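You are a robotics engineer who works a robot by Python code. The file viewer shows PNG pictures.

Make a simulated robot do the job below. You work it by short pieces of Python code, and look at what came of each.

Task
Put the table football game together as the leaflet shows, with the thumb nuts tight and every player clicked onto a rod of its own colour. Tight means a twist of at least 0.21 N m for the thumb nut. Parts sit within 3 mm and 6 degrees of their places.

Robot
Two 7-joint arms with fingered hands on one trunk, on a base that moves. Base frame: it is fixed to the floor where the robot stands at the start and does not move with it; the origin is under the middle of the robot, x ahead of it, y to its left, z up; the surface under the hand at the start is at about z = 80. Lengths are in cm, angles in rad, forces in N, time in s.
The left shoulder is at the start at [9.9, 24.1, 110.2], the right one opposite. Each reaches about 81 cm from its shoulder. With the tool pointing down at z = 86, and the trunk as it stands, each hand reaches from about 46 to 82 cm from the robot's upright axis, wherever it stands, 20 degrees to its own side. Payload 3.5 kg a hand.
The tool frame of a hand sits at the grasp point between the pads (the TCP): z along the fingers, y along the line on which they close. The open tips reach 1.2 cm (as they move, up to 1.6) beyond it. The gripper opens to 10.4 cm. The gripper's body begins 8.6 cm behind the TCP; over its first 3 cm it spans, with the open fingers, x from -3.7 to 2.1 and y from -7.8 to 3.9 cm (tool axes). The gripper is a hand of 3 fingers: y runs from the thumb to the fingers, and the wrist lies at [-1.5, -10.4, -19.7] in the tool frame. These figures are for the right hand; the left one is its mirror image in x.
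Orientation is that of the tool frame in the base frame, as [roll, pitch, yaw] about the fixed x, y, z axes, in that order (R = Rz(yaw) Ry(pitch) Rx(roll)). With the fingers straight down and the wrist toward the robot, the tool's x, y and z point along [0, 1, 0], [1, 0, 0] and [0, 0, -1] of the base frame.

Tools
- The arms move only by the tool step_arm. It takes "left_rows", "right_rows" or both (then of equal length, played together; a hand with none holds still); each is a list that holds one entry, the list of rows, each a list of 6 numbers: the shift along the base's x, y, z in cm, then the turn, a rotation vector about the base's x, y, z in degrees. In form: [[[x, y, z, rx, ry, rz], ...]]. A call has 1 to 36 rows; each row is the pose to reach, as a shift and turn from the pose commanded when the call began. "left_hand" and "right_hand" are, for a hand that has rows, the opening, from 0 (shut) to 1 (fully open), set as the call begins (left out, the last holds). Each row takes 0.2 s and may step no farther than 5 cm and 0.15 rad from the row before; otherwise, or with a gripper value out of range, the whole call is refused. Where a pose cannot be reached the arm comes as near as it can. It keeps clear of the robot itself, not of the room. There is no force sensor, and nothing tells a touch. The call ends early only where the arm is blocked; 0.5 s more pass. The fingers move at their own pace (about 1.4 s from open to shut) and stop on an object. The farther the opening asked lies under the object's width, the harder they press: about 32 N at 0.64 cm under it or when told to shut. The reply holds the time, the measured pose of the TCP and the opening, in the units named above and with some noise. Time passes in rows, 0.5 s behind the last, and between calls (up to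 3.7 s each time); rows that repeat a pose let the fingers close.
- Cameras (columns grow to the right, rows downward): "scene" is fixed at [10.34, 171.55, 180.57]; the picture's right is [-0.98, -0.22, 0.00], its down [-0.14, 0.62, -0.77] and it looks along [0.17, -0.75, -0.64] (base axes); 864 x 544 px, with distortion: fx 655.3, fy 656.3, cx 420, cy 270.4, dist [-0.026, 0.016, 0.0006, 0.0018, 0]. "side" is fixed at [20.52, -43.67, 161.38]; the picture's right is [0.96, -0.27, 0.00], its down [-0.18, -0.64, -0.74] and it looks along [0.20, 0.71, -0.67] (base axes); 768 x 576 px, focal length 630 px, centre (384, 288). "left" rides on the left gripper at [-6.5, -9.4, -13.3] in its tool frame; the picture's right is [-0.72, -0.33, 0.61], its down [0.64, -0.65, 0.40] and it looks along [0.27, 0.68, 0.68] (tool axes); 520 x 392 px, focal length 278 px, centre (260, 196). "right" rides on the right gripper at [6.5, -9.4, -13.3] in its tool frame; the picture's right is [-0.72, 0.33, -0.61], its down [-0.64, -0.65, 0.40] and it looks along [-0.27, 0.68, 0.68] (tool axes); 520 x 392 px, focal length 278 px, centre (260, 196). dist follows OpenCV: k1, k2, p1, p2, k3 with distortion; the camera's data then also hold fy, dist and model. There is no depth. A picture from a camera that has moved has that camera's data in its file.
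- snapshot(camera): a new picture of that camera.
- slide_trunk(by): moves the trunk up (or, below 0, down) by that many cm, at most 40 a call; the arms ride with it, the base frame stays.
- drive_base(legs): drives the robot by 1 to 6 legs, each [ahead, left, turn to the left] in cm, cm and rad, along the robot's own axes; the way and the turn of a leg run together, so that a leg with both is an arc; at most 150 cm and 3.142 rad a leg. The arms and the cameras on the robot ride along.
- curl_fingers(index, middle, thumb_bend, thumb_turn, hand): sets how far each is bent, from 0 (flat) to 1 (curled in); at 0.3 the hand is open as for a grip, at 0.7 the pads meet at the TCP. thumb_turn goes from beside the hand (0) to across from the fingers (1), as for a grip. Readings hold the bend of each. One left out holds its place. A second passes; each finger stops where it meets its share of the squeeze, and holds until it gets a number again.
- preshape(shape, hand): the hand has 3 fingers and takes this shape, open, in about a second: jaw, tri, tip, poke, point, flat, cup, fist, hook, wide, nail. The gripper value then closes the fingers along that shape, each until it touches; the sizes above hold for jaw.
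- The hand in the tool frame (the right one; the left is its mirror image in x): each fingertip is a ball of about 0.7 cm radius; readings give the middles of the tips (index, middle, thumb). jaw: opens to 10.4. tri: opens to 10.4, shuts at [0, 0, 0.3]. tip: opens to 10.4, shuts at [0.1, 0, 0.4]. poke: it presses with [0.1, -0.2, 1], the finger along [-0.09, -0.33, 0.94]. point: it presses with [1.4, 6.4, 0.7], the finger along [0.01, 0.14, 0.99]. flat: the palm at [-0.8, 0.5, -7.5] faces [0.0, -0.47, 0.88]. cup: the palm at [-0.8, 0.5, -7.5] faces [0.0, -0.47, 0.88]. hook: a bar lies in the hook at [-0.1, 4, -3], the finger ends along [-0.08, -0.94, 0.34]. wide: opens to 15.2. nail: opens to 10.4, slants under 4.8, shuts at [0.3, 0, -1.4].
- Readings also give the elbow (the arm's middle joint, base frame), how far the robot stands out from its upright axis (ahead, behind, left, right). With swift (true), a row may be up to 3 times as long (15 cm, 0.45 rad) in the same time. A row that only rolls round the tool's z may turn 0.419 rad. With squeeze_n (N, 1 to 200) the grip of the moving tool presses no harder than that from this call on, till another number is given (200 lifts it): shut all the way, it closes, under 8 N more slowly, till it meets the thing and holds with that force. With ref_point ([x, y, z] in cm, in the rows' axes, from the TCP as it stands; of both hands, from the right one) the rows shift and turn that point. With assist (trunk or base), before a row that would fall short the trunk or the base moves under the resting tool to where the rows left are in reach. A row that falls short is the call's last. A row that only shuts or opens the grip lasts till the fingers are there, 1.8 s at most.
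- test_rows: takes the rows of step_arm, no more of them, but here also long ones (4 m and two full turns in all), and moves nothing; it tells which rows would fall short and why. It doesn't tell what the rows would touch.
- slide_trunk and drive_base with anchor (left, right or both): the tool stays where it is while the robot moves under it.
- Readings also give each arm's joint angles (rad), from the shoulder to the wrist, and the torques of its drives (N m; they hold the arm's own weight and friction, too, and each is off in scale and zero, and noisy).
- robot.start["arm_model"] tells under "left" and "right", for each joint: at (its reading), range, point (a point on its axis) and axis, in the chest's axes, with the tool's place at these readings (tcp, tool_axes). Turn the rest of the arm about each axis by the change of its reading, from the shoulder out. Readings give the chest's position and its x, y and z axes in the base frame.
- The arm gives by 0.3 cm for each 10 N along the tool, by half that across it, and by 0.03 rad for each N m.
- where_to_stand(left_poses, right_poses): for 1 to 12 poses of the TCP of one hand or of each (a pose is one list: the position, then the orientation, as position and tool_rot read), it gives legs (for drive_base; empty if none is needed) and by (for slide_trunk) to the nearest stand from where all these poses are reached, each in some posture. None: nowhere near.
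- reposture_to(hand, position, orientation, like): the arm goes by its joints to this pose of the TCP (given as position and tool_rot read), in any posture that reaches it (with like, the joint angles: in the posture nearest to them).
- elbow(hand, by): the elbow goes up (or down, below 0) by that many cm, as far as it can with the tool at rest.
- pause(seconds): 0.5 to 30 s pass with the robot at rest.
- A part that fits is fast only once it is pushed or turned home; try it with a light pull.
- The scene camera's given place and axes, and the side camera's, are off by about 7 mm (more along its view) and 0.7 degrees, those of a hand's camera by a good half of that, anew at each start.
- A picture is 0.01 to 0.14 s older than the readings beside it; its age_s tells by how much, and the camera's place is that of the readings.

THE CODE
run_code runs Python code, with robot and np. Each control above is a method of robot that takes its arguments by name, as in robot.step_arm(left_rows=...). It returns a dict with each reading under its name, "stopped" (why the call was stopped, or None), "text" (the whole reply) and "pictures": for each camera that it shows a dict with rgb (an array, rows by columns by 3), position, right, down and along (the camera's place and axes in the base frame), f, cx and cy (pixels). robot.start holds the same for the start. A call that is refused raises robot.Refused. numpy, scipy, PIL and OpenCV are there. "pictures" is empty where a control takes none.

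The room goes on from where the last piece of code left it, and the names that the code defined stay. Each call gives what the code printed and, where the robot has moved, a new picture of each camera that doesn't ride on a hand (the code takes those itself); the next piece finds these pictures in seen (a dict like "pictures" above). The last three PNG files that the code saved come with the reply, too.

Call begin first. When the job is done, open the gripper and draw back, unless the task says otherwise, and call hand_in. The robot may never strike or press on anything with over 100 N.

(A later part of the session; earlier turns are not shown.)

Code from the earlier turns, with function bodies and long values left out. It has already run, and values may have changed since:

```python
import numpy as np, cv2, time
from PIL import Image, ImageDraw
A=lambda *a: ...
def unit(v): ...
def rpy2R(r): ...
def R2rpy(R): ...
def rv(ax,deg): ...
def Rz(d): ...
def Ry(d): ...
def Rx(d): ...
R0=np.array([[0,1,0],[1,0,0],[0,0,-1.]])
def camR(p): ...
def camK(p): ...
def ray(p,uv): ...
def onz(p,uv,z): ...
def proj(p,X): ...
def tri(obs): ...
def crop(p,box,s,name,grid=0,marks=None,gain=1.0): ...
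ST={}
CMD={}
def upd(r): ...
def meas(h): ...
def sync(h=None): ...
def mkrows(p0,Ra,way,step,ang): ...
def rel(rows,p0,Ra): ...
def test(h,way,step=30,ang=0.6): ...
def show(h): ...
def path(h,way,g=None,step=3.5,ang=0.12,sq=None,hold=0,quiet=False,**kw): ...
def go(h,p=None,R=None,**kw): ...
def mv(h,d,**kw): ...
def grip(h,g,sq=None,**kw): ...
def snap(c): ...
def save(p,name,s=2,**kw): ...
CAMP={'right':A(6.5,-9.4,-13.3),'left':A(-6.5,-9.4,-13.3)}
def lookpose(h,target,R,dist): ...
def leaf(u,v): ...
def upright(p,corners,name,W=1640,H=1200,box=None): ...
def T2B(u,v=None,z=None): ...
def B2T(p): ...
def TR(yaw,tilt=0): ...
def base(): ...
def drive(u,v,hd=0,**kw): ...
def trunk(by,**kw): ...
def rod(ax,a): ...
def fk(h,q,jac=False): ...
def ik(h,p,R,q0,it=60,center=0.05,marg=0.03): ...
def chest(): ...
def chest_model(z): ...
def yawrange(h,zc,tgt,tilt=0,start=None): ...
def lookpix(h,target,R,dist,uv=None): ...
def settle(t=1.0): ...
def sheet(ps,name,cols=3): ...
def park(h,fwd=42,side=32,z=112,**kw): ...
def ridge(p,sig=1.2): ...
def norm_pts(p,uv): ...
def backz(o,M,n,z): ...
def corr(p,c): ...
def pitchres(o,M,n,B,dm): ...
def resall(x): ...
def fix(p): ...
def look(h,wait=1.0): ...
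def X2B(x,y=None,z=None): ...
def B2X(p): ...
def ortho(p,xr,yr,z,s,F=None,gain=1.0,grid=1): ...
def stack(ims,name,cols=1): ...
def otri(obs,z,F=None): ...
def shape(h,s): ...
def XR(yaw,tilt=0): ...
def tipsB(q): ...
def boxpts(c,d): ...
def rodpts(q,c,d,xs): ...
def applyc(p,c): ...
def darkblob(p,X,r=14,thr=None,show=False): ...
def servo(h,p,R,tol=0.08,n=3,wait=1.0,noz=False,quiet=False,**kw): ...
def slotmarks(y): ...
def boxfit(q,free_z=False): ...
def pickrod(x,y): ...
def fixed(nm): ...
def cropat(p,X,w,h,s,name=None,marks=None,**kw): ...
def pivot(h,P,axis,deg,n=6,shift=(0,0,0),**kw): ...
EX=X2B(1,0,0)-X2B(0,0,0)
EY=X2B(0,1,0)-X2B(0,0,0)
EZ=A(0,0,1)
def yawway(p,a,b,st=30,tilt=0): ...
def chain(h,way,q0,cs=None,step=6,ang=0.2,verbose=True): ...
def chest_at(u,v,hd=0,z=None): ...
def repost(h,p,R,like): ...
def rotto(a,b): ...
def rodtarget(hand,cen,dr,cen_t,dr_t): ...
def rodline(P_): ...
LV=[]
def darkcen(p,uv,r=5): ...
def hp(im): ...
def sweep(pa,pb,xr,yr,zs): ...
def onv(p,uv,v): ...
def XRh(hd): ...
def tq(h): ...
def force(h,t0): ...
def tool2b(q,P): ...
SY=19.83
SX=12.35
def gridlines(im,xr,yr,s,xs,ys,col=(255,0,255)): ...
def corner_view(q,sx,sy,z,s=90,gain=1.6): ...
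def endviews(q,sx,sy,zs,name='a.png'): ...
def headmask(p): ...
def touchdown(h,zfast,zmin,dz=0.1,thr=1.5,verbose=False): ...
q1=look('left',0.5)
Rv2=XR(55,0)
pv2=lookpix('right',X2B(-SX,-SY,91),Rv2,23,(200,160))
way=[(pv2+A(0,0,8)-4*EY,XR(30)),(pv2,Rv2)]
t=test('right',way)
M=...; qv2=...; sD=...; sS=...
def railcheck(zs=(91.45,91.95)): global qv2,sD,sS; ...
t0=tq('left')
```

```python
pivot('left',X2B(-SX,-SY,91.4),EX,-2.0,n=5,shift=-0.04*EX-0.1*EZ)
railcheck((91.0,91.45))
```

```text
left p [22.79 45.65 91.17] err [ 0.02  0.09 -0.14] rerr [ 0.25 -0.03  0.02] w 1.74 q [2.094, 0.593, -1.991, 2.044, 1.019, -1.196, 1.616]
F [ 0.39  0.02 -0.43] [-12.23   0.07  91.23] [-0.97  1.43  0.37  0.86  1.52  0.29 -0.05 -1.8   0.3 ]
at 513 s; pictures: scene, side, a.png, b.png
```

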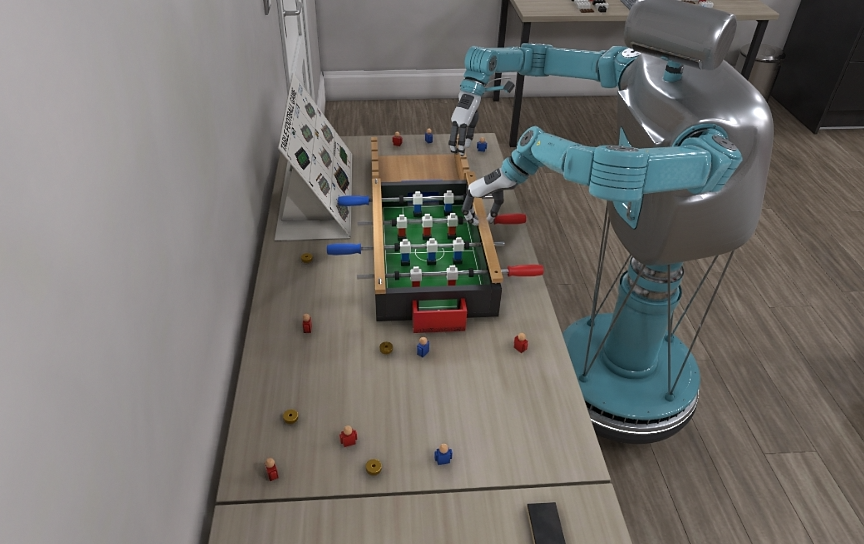

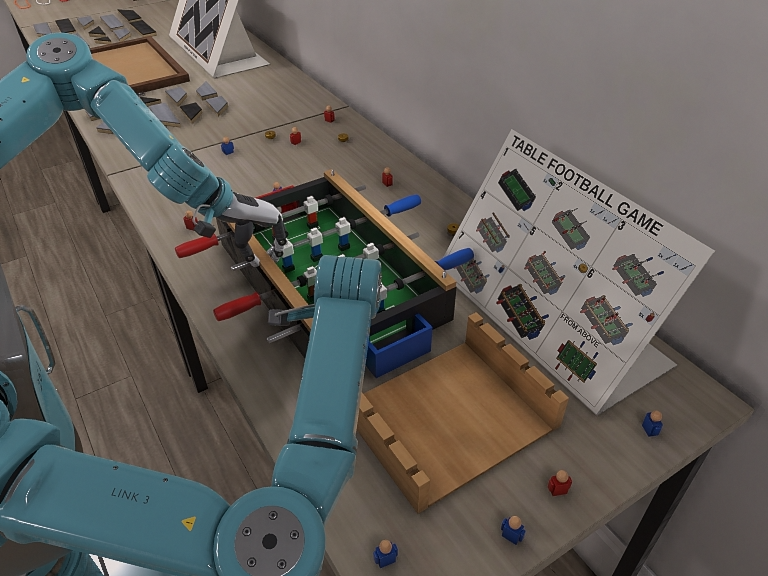

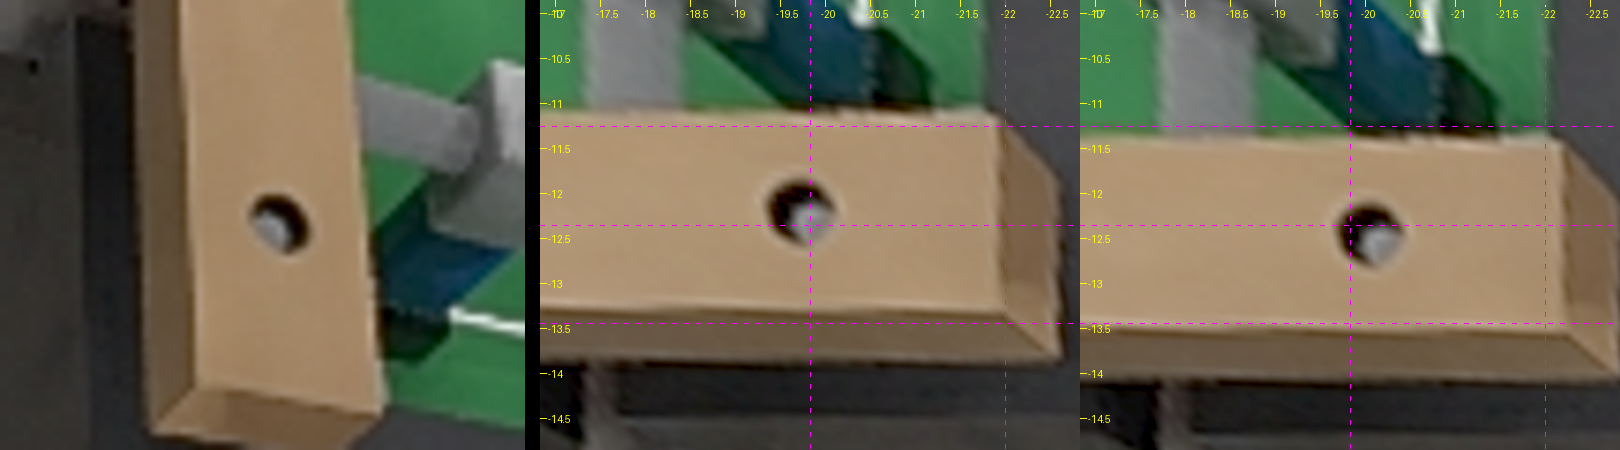

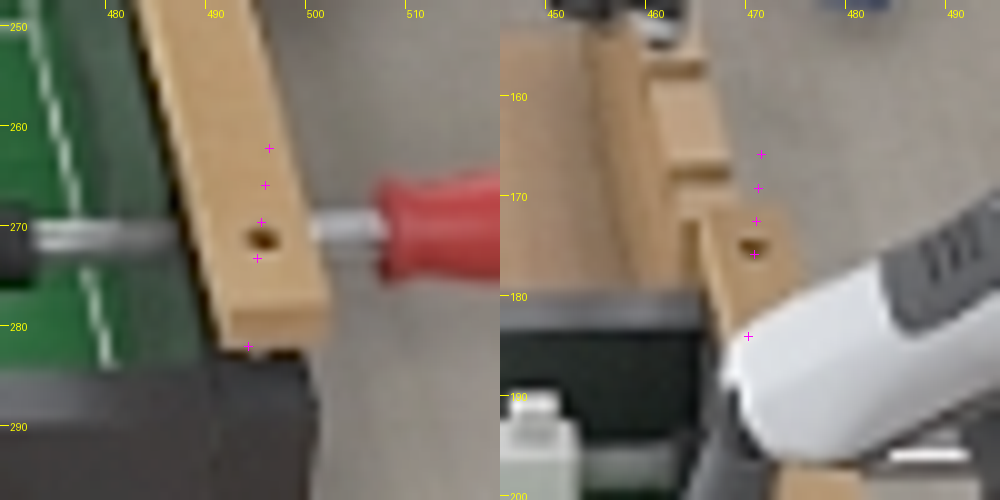

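```python
for i in range(8):
    mv('left',(0,0,-0.3),quiet=True);F=force('left',t0);print(B2X(meas('left')[0]),F)
    if F[2]>3: break
grip('left',0.35,hold=2,quiet=True);mv('left',(0,0,12),step=2,quiet=True)
qv2=look('right');save(qv2,'a.png',gain=1.3)
mv('right',A(0,0,10),quiet=True)
sS=fixed('scene');cropat(sS,X2B(0,0,88),240,170,5,'b.png',gain=1.3)
```

```text
[-12.23   0.05  90.95] [-0.28 -0.01  0.09]
[-12.2    0.13  90.48] [-0.43 -0.06  0.16]
[-12.19   0.08  90.2 ] [ 0.39 -0.03 -0.33]
[-12.28   0.14  89.93] [ 0.1  -0.01 -0.15]
[-12.26   0.01  89.75] [-0.24  0.    0.17]
[-12.11   0.08  89.45] [-0.04  0.36  2.7 ]
[-12.1    0.07  89.4 ] [-1.22  0.77  6.82]
at 521 s; pictures: scene, side, a.png, b.png
```

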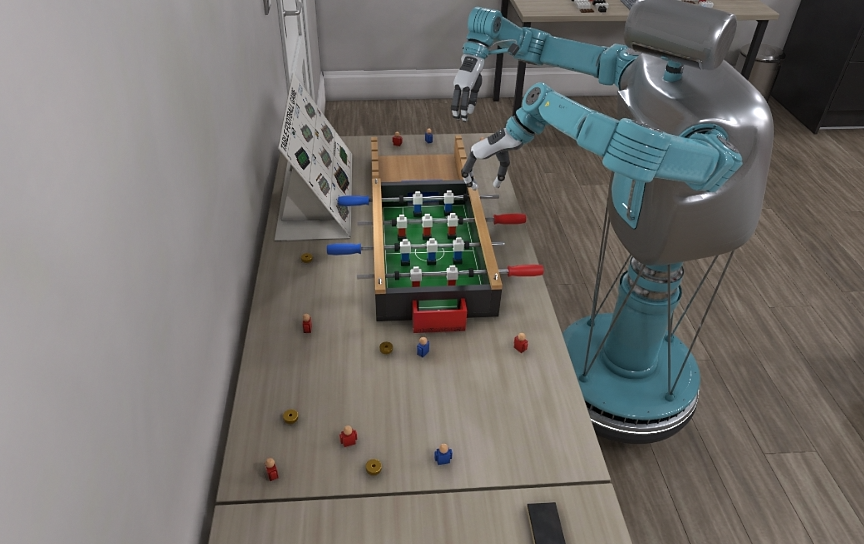

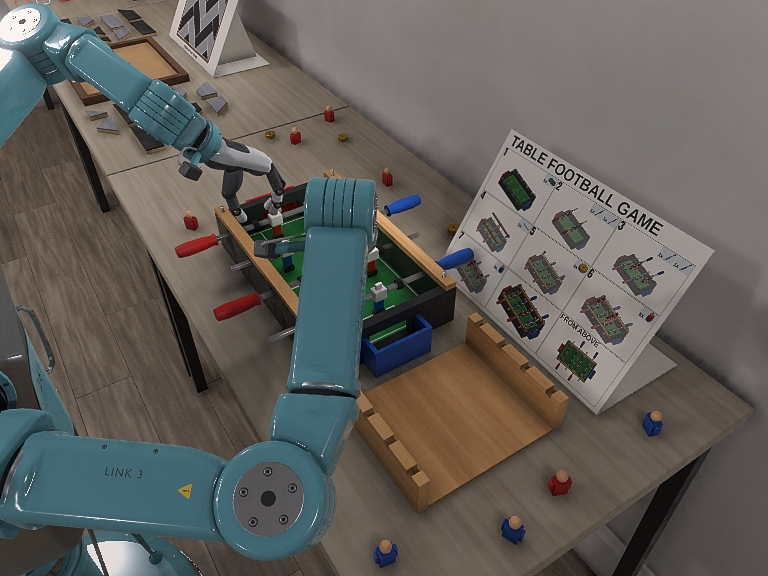

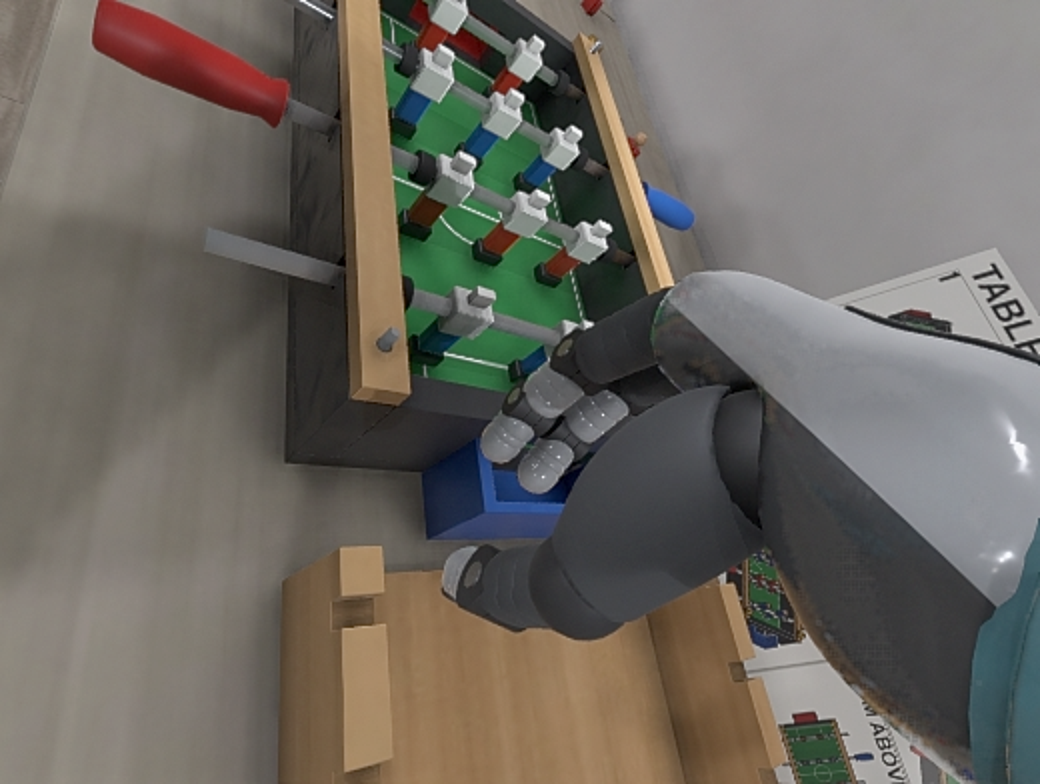

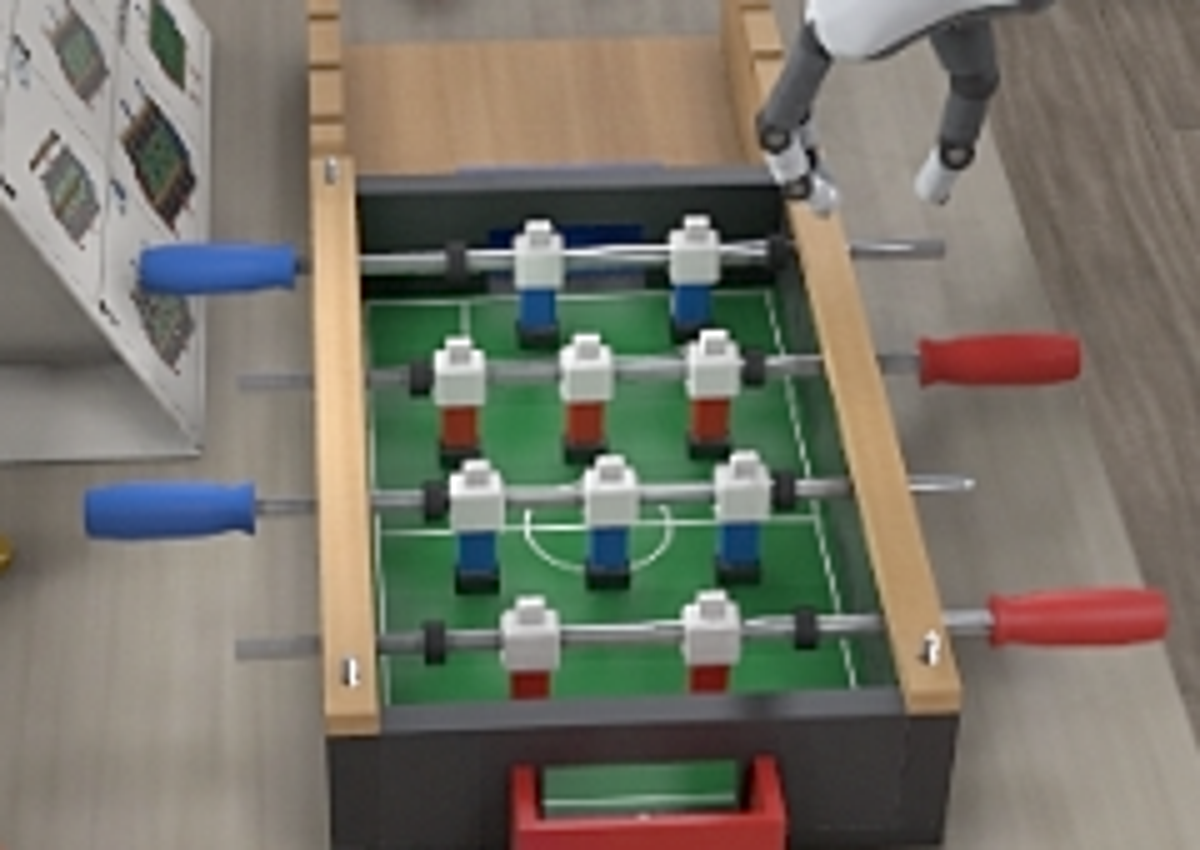

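```python
def yawrange2(h,zc,tgt,q0,y0=0):
    c,Rc=chest_model(zc)
    pose=lambda y:(Rc.T@(tgt-c),Rc.T@Rz(y)@R0)
    q,e=ik(h,*pose(y0),q0,it=150)
    if e>.1: return None
    out=[]
    for d in(-10,10):
        qq=q.copy();y=y0
        while abs(y-y0)<300:
            q2,e=ik(h,*pose(y+d),qq,it=30,marg=0.06)
            if e>.15 or np.abs(q2-qq).max()>0.7 or q2[3]<0.35:break
            qq=q2;y+=d
        out.append(y)
    return out
q0=[1.7,0.7,-1.6,1.9,1.0,-1.3,1.2]
for zc in(113,122,130):
    for y in(-30,-20,-10):
        print(zc,y,[yawrange2('right',zc,A(x,y,91),q0) for x in(44,50,56,60)])
```

```text
113 -30 [[-100, 220], [-120, 200], [-140, 150], [-130, 110]]
113 -20 [[0, 240], [-120, 220], [-130, 160], [-120, 120]]
113 -10 [[-100, 250], [-110, 220], [-130, 150], [-100, 120]]
122 -30 [[-100, 210], [-130, 190], [-140, 110], [-110, 80]]
122 -20 [[-90, 230], [-120, 210], [-130, 120], [-100, 90]]
122 -10 [[-80, 240], [-120, 210], [-100, 120], [-80, 90]]
130 -30 [[-120, 200], [-150, 120], [-110, 80], [-90, 60]]
130 -20 [[-100, 220], [-130, 140], [-100, 90], [-80, 70]]
130 -10 [[-90, 220], [-110, 130], [-80, 90], [-60, 70]]
at 521 s; pictures: none, as the robot has not moved
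```

```python
park('left',fwd=38,side=38,z=108,quiet=True);park('right',fwd=46,side=22,z=104,quiet=True)
drive(-8,78);drive(-1,78)
grip('right',0.42,quiet=True)
N=dict(n1=A(30.2,-0.45),n2=A(11.48,30.66),n3=A(30.6,47),n4=A(14.54,59))
qs=[]
go('right',X2B(10,12,96),XR(0),quiet=True);qs.append(look('right'))
go('right',X2B(10,24,97),XR(0),quiet=True)
qs.append(servo('right',X2B(*N['n2'],86),XR(0),step=2))
stack([cropat(qs[0],X2B(SX,SY,90),60,60,9,None,X2B(A([(SX,SY,z) for z in(89.47,90.95)])),gain=1.4),cropat(qs[1],X2B(*N['n2'],80.6),60,60,9,None,X2B(*N['n2'],81.15),gain=1.4)],'a.png',2)
save(qs[1],'b.png',gain=1.3)
```

```text
base (array([-8.17, 78.07]), np.float64(-0.5852943977977034)) None
base (array([-0.65, 77.66]), np.float64(-0.1842239412061275)) None
right servo at [11.56 30.81 85.99] err [ 0.03  0.16 -0.01] [0.18 0.07 0.37] w 4.06 q [1.461, 0.504, -1.37, 1.716, 0.712, -1.396, 1.196]
at 542 s; pictures: scene, side, a.png, b.png
```

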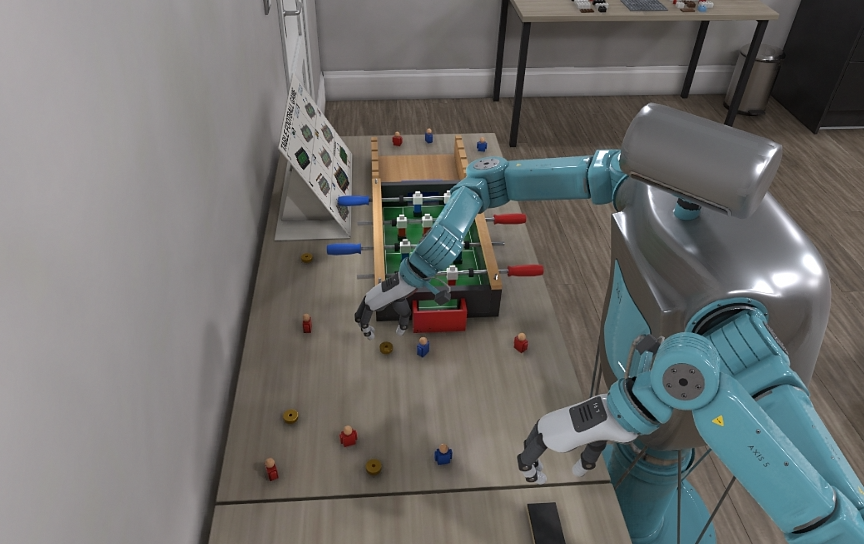

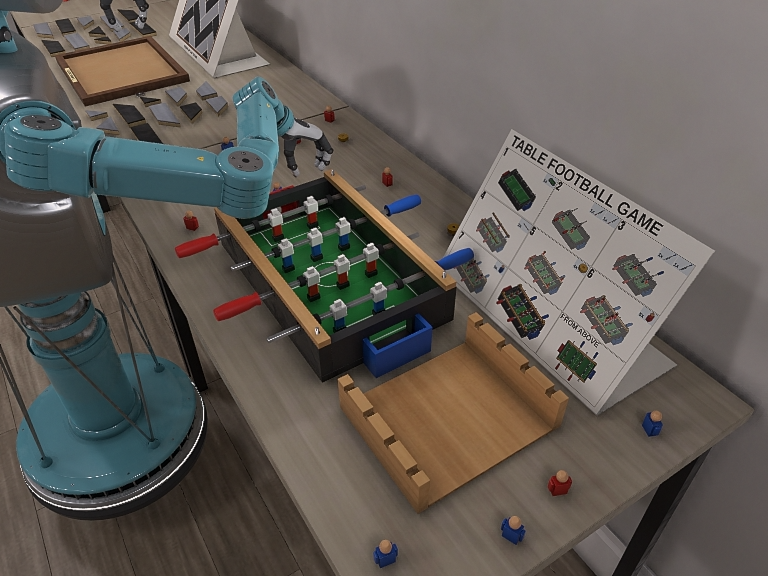

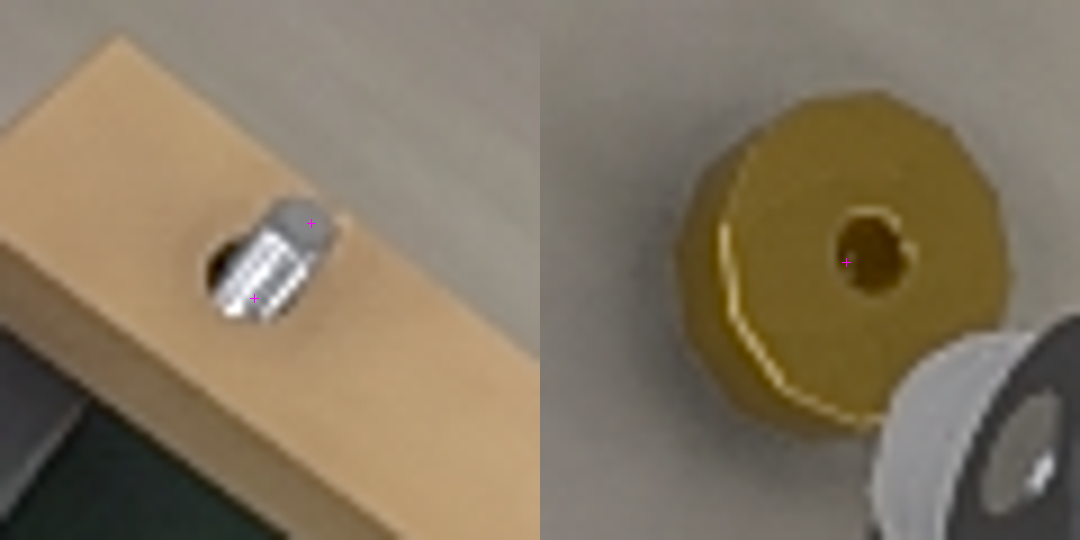

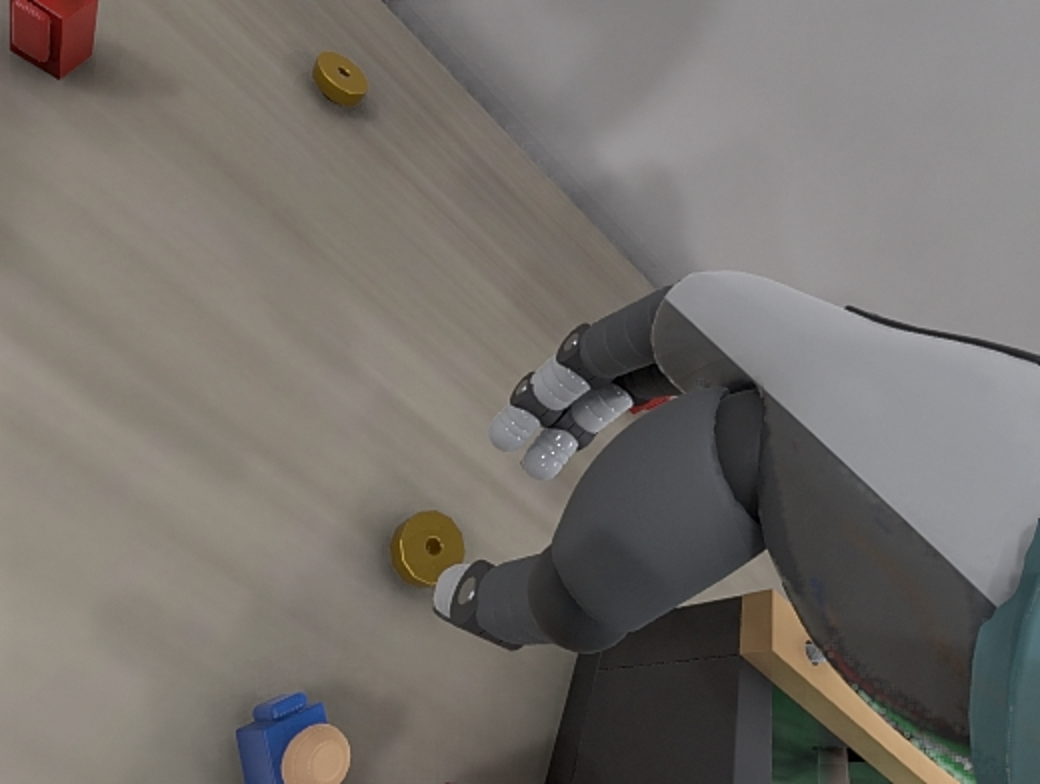

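```python
q=qs[1]
X,e=tri([(p,darkcen(p,uv,5)) for p,uv in[(LV[0],(59,170)),(LV[1],(122,283)),(LV[3],(267,371)),(q,(216.5,273))]]);print(B2X(X),e)
u=proj(qs[0],X2B(SX,SY,90.95))+A(-1.3,0.1);print(B2X(onz(qs[0],u,90.95)))
stack([crop(q,(145,15,195,65),10,None,gain=1.5),crop(q1,(258,0,308,50),10,None,gain=1.5)],'a.png',2)
```

```text
[11.48 30.65 81.43] [0.03 0.02 0.08 0.06]
[12.28 19.89 90.95]
at 542 s; pictures: a.png
```

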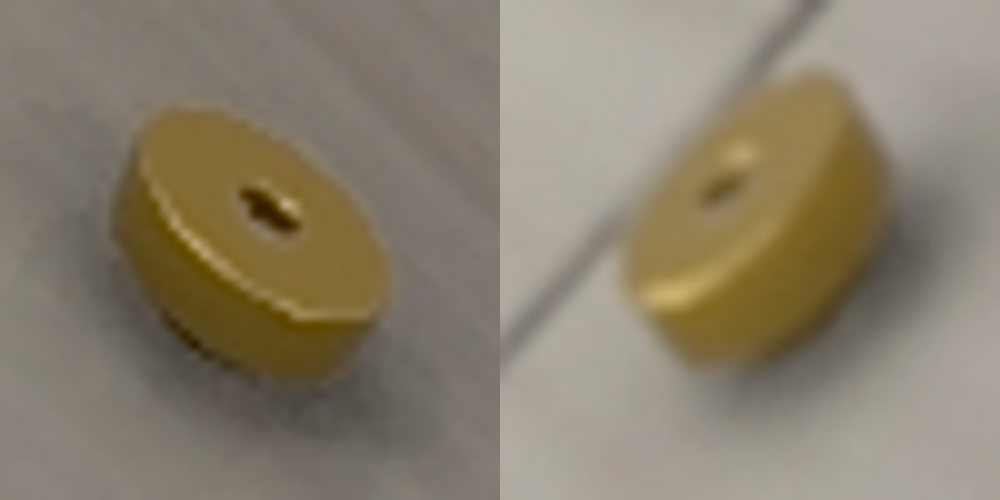

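```python
NT=81.48
def nuthole(q,X,r=6): return darkcen(q,proj(q,X),r)
def pick_nut(h,xy,R):
    q=servo(h,X2B(xy[0],xy[1],85.5),R,step=2,n=2)
    c=onz(q,nuthole(q,X2B(xy[0],xy[1],NT),8),NT);print('nut',B2X(c))
    d=c-R@A(0,0.1,0)-q['hand'][0];d[2]=0
    p=CMD[h][0]+d;p[2]=81.4+(CMD[h][0][2]-q['hand'][0][2])
    go(h,p,R,step=1,quiet=True)
    grip(h,0,sq=10,hold=3,quiet=True)
    q1=look(h,0.5);print(q1['tips'].ravel(),ST[h+'_gripper_width'],B2X(q1['hand'][0]))
    mv(h,(0,0,3),step=0.8,quiet=True)
    q2=look(h,0.5);print(q2['tips'].ravel(),ST[h+'_gripper_width'])
    return q,q1,q2
q0,q1,q2=pick_nut('right',N['n2'],XR(0))
stack([cropat(p,p['hand'][0],80,80,6.5,None,tool2b(p,[(0,0.1,q1['hand'][0][2]-NT)]),gain=1.4) for p in(q1,q2)],'a.png',2)
```

```text
right servo at [11.54 30.67 85.43] err [ 0.06  0.02 -0.07] [ 0.2   0.07 -0.17] w 4.06 q [1.45, 0.504, -1.374, 1.712, 0.7, -1.393, 1.206]
nut [11.52 30.55 81.48]
[ 0.81  1.81  0.35 -0.84  1.81  0.46  0.06 -1.79  0.34] 2.07 [11.31 30.62 81.46]
[ 0.81  1.81  0.35 -0.84  1.81  0.46  0.06 -1.79  0.34] 2.07
at 550 s; pictures: scene, side, a.png
```

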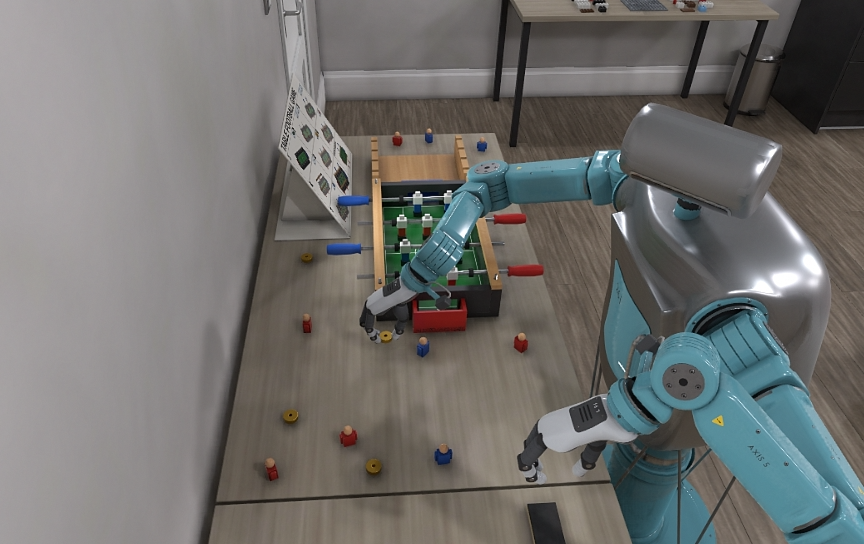

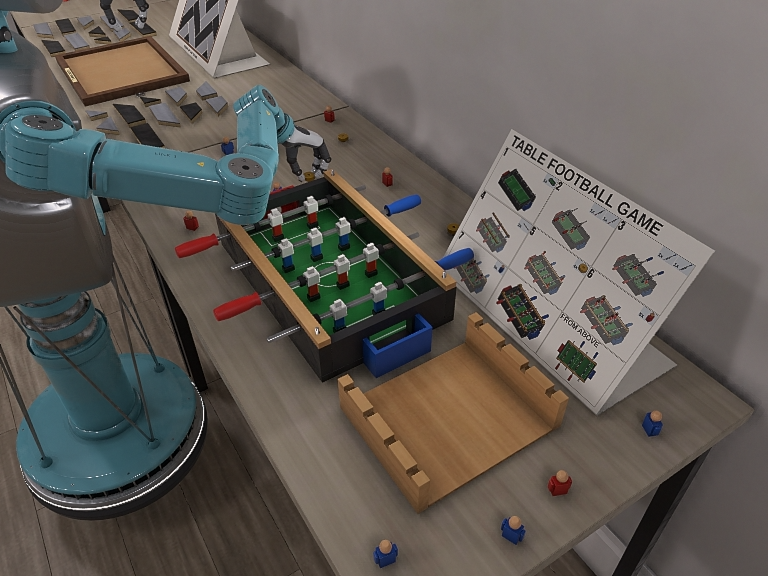

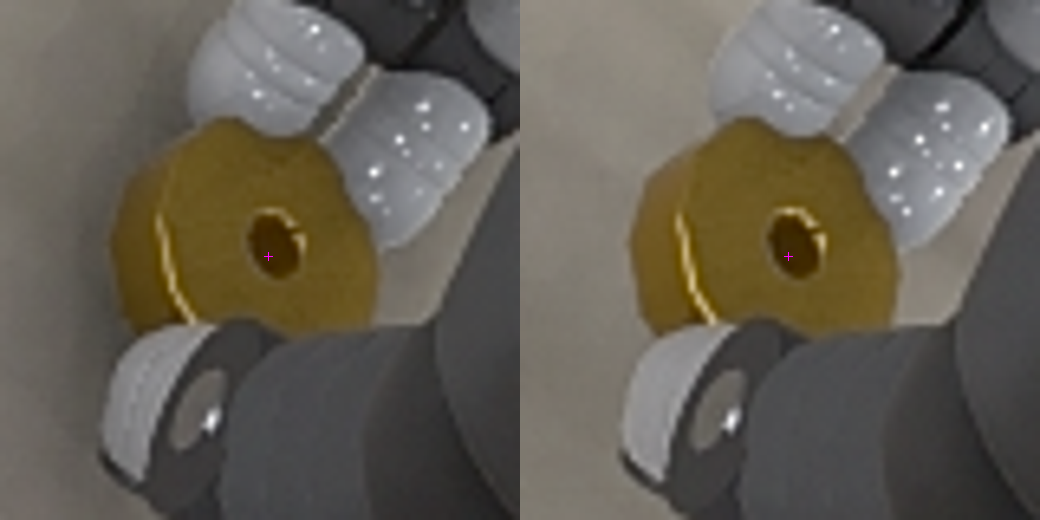

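```python
def circ(c,r,n=12,R=np.eye(3)): return A(c)+np.array([[r*np.cos(a),r*np.sin(a),0] for a in np.arange(n)*2*np.pi/n])@R.T
def nut_in_tool(q,zt=0.0):
    uv=nuthole(q,tool2b(q,(0,0.2,zt)),6);o,d=ray(q,uv);p,R=q['hand'];o=R.T@(o-p);d=R.T@d
    return o+d*(zt-o[2])/d[2]
ct=nut_in_tool(q2,-0.02);print(ct)
path('right',[(X2B(11.4,30.6,96),None,2.5),(X2B(SX-ct[1],SY-ct[0],96),None)],quiet=True)
q=servo('right',X2B(SX-ct[1],SY-ct[0],93.6),XR(0),step=1,n=2)
Rl=XR(-70,15);pl=lookpix('left',X2B(SX,SY,92),Rl,24,(370,170));print(B2X(pl),B2X(pl+Rl@CAMP['left']))
way=[(pl+A(0,0,6)+12*EY-6*EX,XR(-40)),(pl,Rl)]
t=test('left',way);print(t)
if 'every' in t:
    path('left',way,g=0.3);ql=look('left');q=look('right',0)
    mk=np.vstack([tool2b(q,circ(ct,1.4)),tool2b(q,circ(ct+A(0,0,.9),1.4)),X2B(A([(SX,SY,z) for z in(89.47,90.95)]))])
    stack([cropat(p,X2B(SX,SY,92),100,100,7,None,mk,gain=1.4) for p in(q,ql)],'a.png',2)
```

```text
[-0.02  0.22 -0.02]
right servo at [12.18 19.75 93.57] err [ 0.07 -0.07 -0.03] [ 0.29  0.14 -0.01] w 2.2 q [1.543, 0.787, -1.227, 1.798, 0.925, -1.401, 0.963]
[18.06 28.04 97.04] [  7.67  37.58 107.46]
every row is in reach
left fingertips at the last pose, as now bent (base frame): [[44.6, 78.5, 97.3], [46.1, 79.6, 97.4], [42.4, 83.0, 96.0]]
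left p [43.8  80.93 97.08] err [-0.03 -0.19  0.04] rerr [-0.16 -0.05 -0.08] w 3.1 q [1.724, -0.175, -1.316, 0.475, 1.902, -0.922, -0.771]
at 561 s; pictures: scene, side, a.png
```

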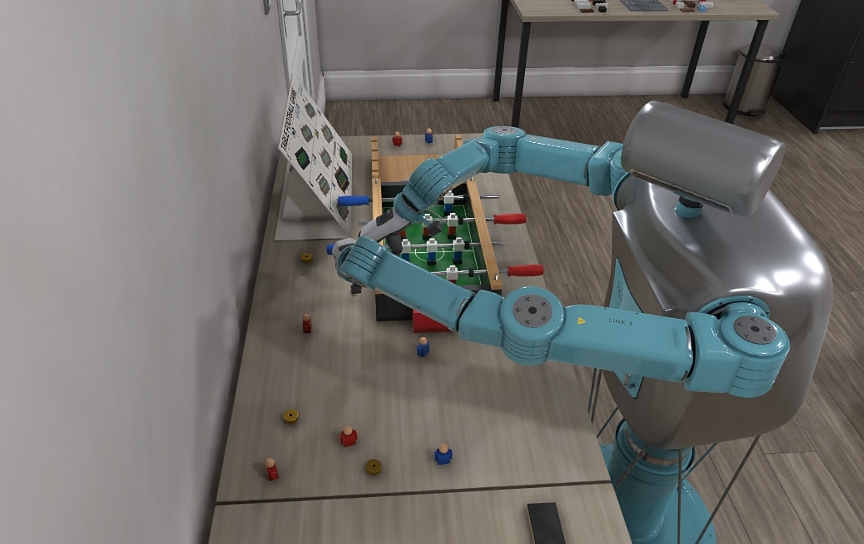

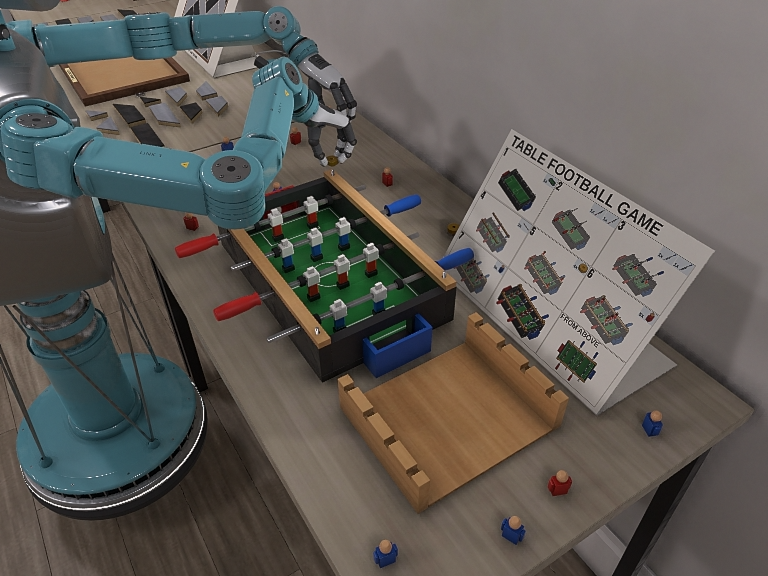

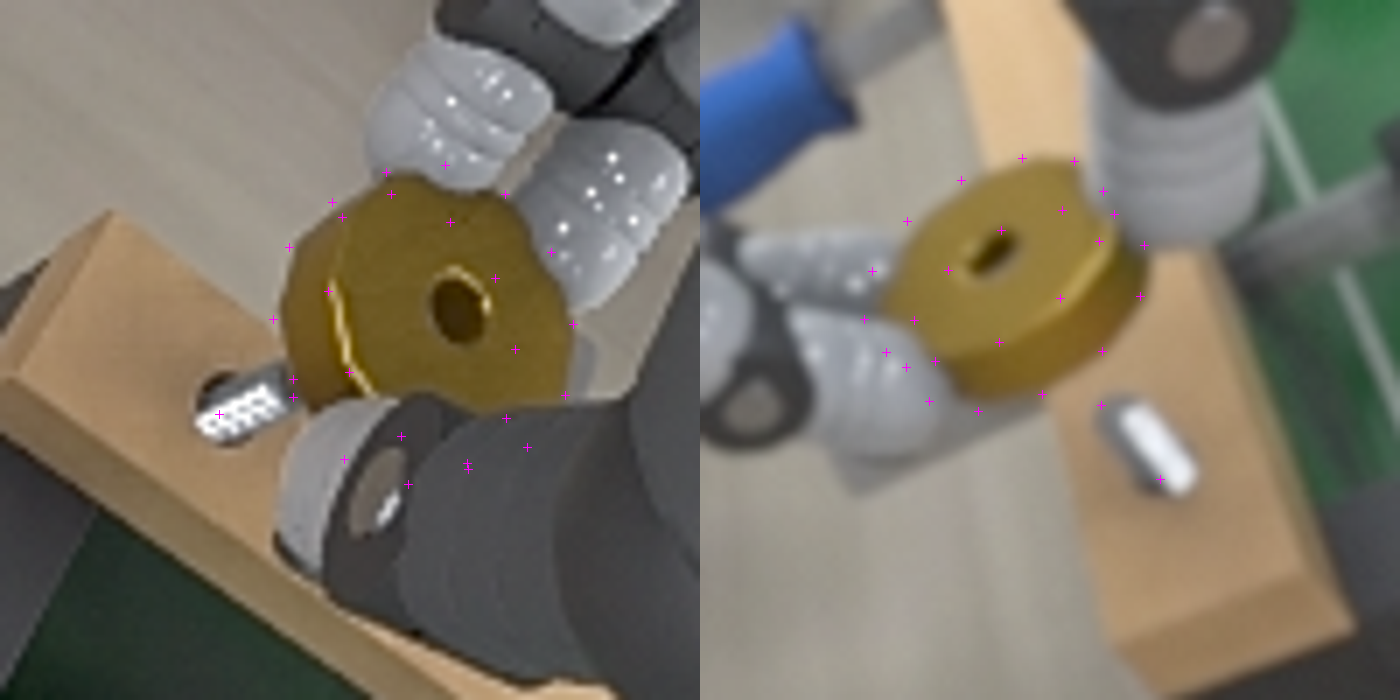

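```python
import inspect
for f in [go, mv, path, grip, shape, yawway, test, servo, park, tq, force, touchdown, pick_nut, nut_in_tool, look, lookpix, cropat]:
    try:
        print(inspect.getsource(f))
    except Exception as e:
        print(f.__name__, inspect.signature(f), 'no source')
show()
```

```text
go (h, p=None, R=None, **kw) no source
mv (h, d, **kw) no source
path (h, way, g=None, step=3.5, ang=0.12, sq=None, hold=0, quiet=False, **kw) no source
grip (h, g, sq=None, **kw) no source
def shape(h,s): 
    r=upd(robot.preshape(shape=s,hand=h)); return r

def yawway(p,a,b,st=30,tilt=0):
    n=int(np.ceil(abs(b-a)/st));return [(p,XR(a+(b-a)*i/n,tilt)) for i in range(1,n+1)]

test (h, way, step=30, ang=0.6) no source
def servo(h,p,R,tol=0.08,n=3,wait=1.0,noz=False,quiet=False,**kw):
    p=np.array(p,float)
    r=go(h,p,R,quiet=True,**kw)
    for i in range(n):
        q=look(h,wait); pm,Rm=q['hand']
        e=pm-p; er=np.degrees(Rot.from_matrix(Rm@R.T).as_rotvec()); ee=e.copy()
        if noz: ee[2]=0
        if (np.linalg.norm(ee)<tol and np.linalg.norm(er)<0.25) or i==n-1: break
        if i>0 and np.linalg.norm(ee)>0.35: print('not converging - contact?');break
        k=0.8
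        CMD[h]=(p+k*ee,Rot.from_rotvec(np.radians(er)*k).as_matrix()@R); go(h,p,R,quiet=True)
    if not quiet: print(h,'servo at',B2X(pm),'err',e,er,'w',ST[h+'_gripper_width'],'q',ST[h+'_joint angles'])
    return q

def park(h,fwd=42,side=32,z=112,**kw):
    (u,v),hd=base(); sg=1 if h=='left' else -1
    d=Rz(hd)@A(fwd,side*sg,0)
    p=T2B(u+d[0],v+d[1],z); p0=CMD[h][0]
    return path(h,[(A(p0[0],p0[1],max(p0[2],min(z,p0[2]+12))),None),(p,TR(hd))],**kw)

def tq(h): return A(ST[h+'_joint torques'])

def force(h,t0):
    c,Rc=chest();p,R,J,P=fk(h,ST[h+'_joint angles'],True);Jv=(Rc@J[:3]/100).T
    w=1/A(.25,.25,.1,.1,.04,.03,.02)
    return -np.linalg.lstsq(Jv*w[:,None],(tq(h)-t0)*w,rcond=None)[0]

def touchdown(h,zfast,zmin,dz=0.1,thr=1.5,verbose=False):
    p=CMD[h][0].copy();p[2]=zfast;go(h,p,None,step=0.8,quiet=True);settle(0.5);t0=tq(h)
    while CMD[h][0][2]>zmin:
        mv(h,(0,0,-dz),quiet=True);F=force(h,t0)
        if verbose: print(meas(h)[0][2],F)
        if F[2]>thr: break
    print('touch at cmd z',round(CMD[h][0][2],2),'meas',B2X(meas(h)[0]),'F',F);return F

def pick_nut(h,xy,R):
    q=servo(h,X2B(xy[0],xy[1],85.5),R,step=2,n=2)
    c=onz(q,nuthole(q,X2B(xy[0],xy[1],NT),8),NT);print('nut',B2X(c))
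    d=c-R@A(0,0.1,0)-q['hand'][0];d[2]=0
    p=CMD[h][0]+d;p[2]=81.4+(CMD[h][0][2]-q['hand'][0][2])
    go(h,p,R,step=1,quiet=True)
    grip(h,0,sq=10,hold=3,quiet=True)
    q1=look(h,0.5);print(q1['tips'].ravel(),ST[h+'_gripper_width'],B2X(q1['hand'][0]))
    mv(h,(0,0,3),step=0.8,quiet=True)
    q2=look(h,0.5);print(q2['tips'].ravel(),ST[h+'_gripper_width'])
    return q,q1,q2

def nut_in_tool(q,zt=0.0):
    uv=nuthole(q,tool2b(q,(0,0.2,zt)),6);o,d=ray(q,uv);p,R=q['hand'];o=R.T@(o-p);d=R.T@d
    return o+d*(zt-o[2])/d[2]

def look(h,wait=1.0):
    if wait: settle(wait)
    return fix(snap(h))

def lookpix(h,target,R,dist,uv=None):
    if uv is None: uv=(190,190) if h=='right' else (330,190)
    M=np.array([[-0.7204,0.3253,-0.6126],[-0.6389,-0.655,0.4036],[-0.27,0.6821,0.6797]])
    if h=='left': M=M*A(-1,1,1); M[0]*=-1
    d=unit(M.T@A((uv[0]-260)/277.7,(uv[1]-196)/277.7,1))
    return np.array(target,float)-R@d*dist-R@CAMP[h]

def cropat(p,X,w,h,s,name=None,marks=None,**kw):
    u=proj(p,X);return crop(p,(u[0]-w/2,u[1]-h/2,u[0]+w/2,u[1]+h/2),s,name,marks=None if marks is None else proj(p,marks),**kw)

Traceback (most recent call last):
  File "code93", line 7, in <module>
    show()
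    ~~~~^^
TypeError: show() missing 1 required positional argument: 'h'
at 561 s; pictures: none, as the robot has not moved
```

```python
h='right'
print(B2X(CMD[h][0]))
stud=X2B(SX,SY,90.95)
qa=look('left',0.5); qb=look('right',0)
p=CMD[h][0].copy()
p[:2]+= (stud-(meas(h)[0]+CMD[h][1]@A(-0.02,0.22,-0.02)))[:2]*0.0
F=touchdown(h,92.7,91.6,dz=0.1,thr=2.0,verbose=True)
qc=look('left',0.5); qd=look('right',0)
ims=[cropat(q,X2B(SX,SY,91.5),90,70,6) for q in (qa,qb,qc,qd)]
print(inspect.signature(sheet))
W,H=ims[0].size
im=Image.new('RGB',(2*W,2*H))
for i,a in enumerate(ims): im.paste(a,((i%2)*W,(i//2)*H))
im.save('a.png')
```

```text
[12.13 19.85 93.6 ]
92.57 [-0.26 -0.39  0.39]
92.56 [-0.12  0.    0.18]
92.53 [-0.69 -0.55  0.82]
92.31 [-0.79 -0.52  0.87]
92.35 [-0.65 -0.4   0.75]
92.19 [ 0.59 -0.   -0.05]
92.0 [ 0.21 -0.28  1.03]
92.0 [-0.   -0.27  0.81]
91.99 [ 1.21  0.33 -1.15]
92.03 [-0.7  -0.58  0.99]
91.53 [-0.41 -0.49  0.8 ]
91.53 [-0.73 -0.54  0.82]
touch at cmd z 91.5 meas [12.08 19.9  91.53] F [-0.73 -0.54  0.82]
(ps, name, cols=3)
at 569 s; pictures: scene, side, a.png
```

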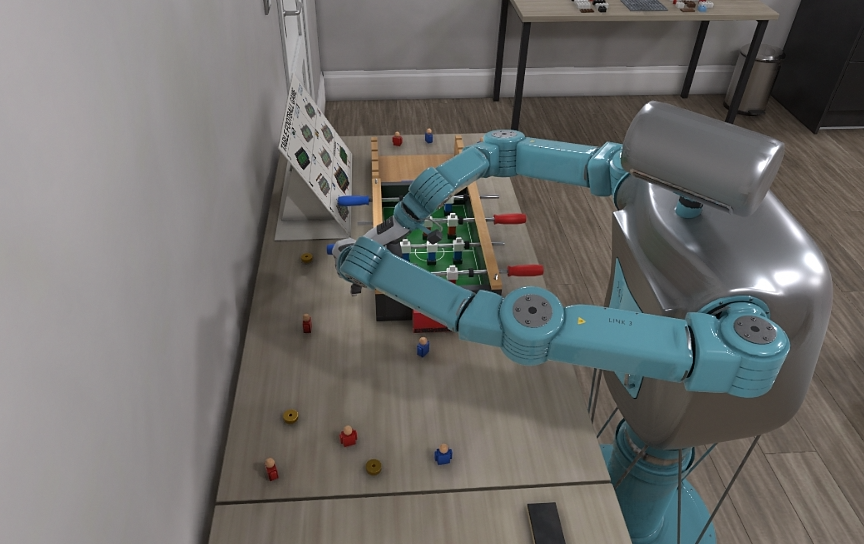

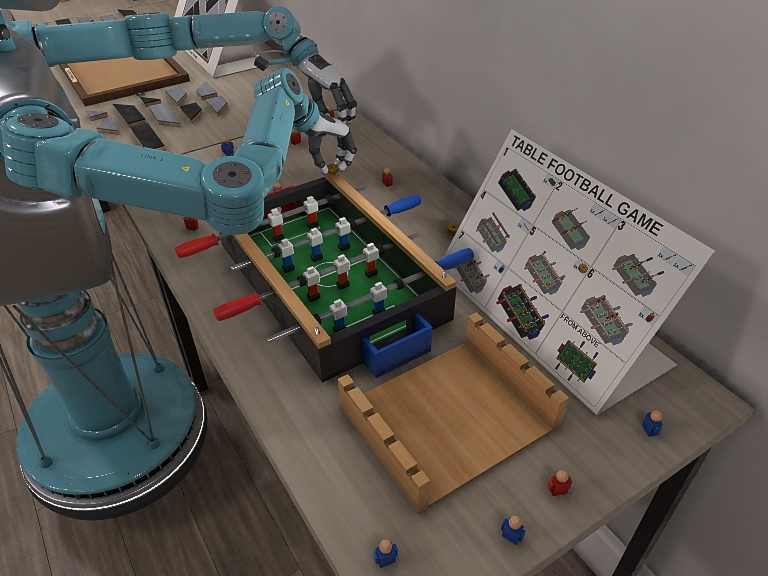

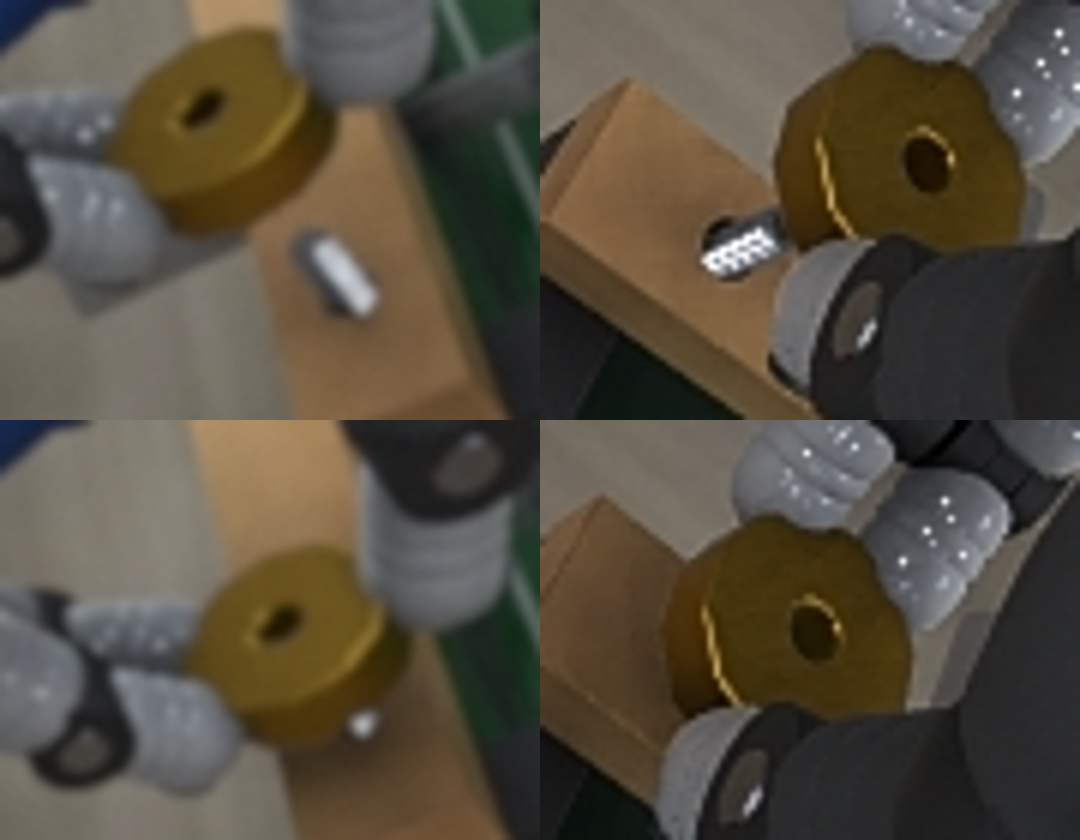

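```python
t0=tq(h)
for i in range(8):
    mv(h,(0,0,-0.1),quiet=True);F=force(h,t0)
    print(round(CMD[h][0][2],2),B2X(meas(h)[0]),F,ST[h+'_gripper_width'])
    if F[2]>2.5:break
qc=look('left',0.5); qd=look('right',0)
def grid(ims,name,cols=2):
    W=max(i.size[0] for i in ims);H=max(i.size[1] for i in ims);n=len(ims)
    im=Image.new('RGB',(cols*W,((n+cols-1)//cols)*H))
    for i,a in enumerate(ims): im.paste(a,((i%cols)*W,(i//cols)*H))
    im.save(name)
grid([cropat(q,X2B(SX,SY,91.5),90,70,6) for q in (qc,qd)],'a.png')
print(nut_in_tool(qd), qd['tips'])
```

```text
91.4 [12.16 19.96 91.41] [ 0.54  0.45 -1.17] 2.19
91.3 [12.17 19.98 91.41] [-0.83 -1.06  0.59] 2.18
91.2 [12.17 19.98 91.38] [-0.46 -0.69  1.39] 2.19
91.1 [12.19 19.9  91.29] [-1.02 -2.11  4.13] 2.19
[-0.13  0.24  0.  ] [[ 0.8   1.67  0.34]
 [-0.82  1.82  0.34]
 [ 0.06 -1.79  0.34]]
at 571 s; pictures: scene, side, a.png
```

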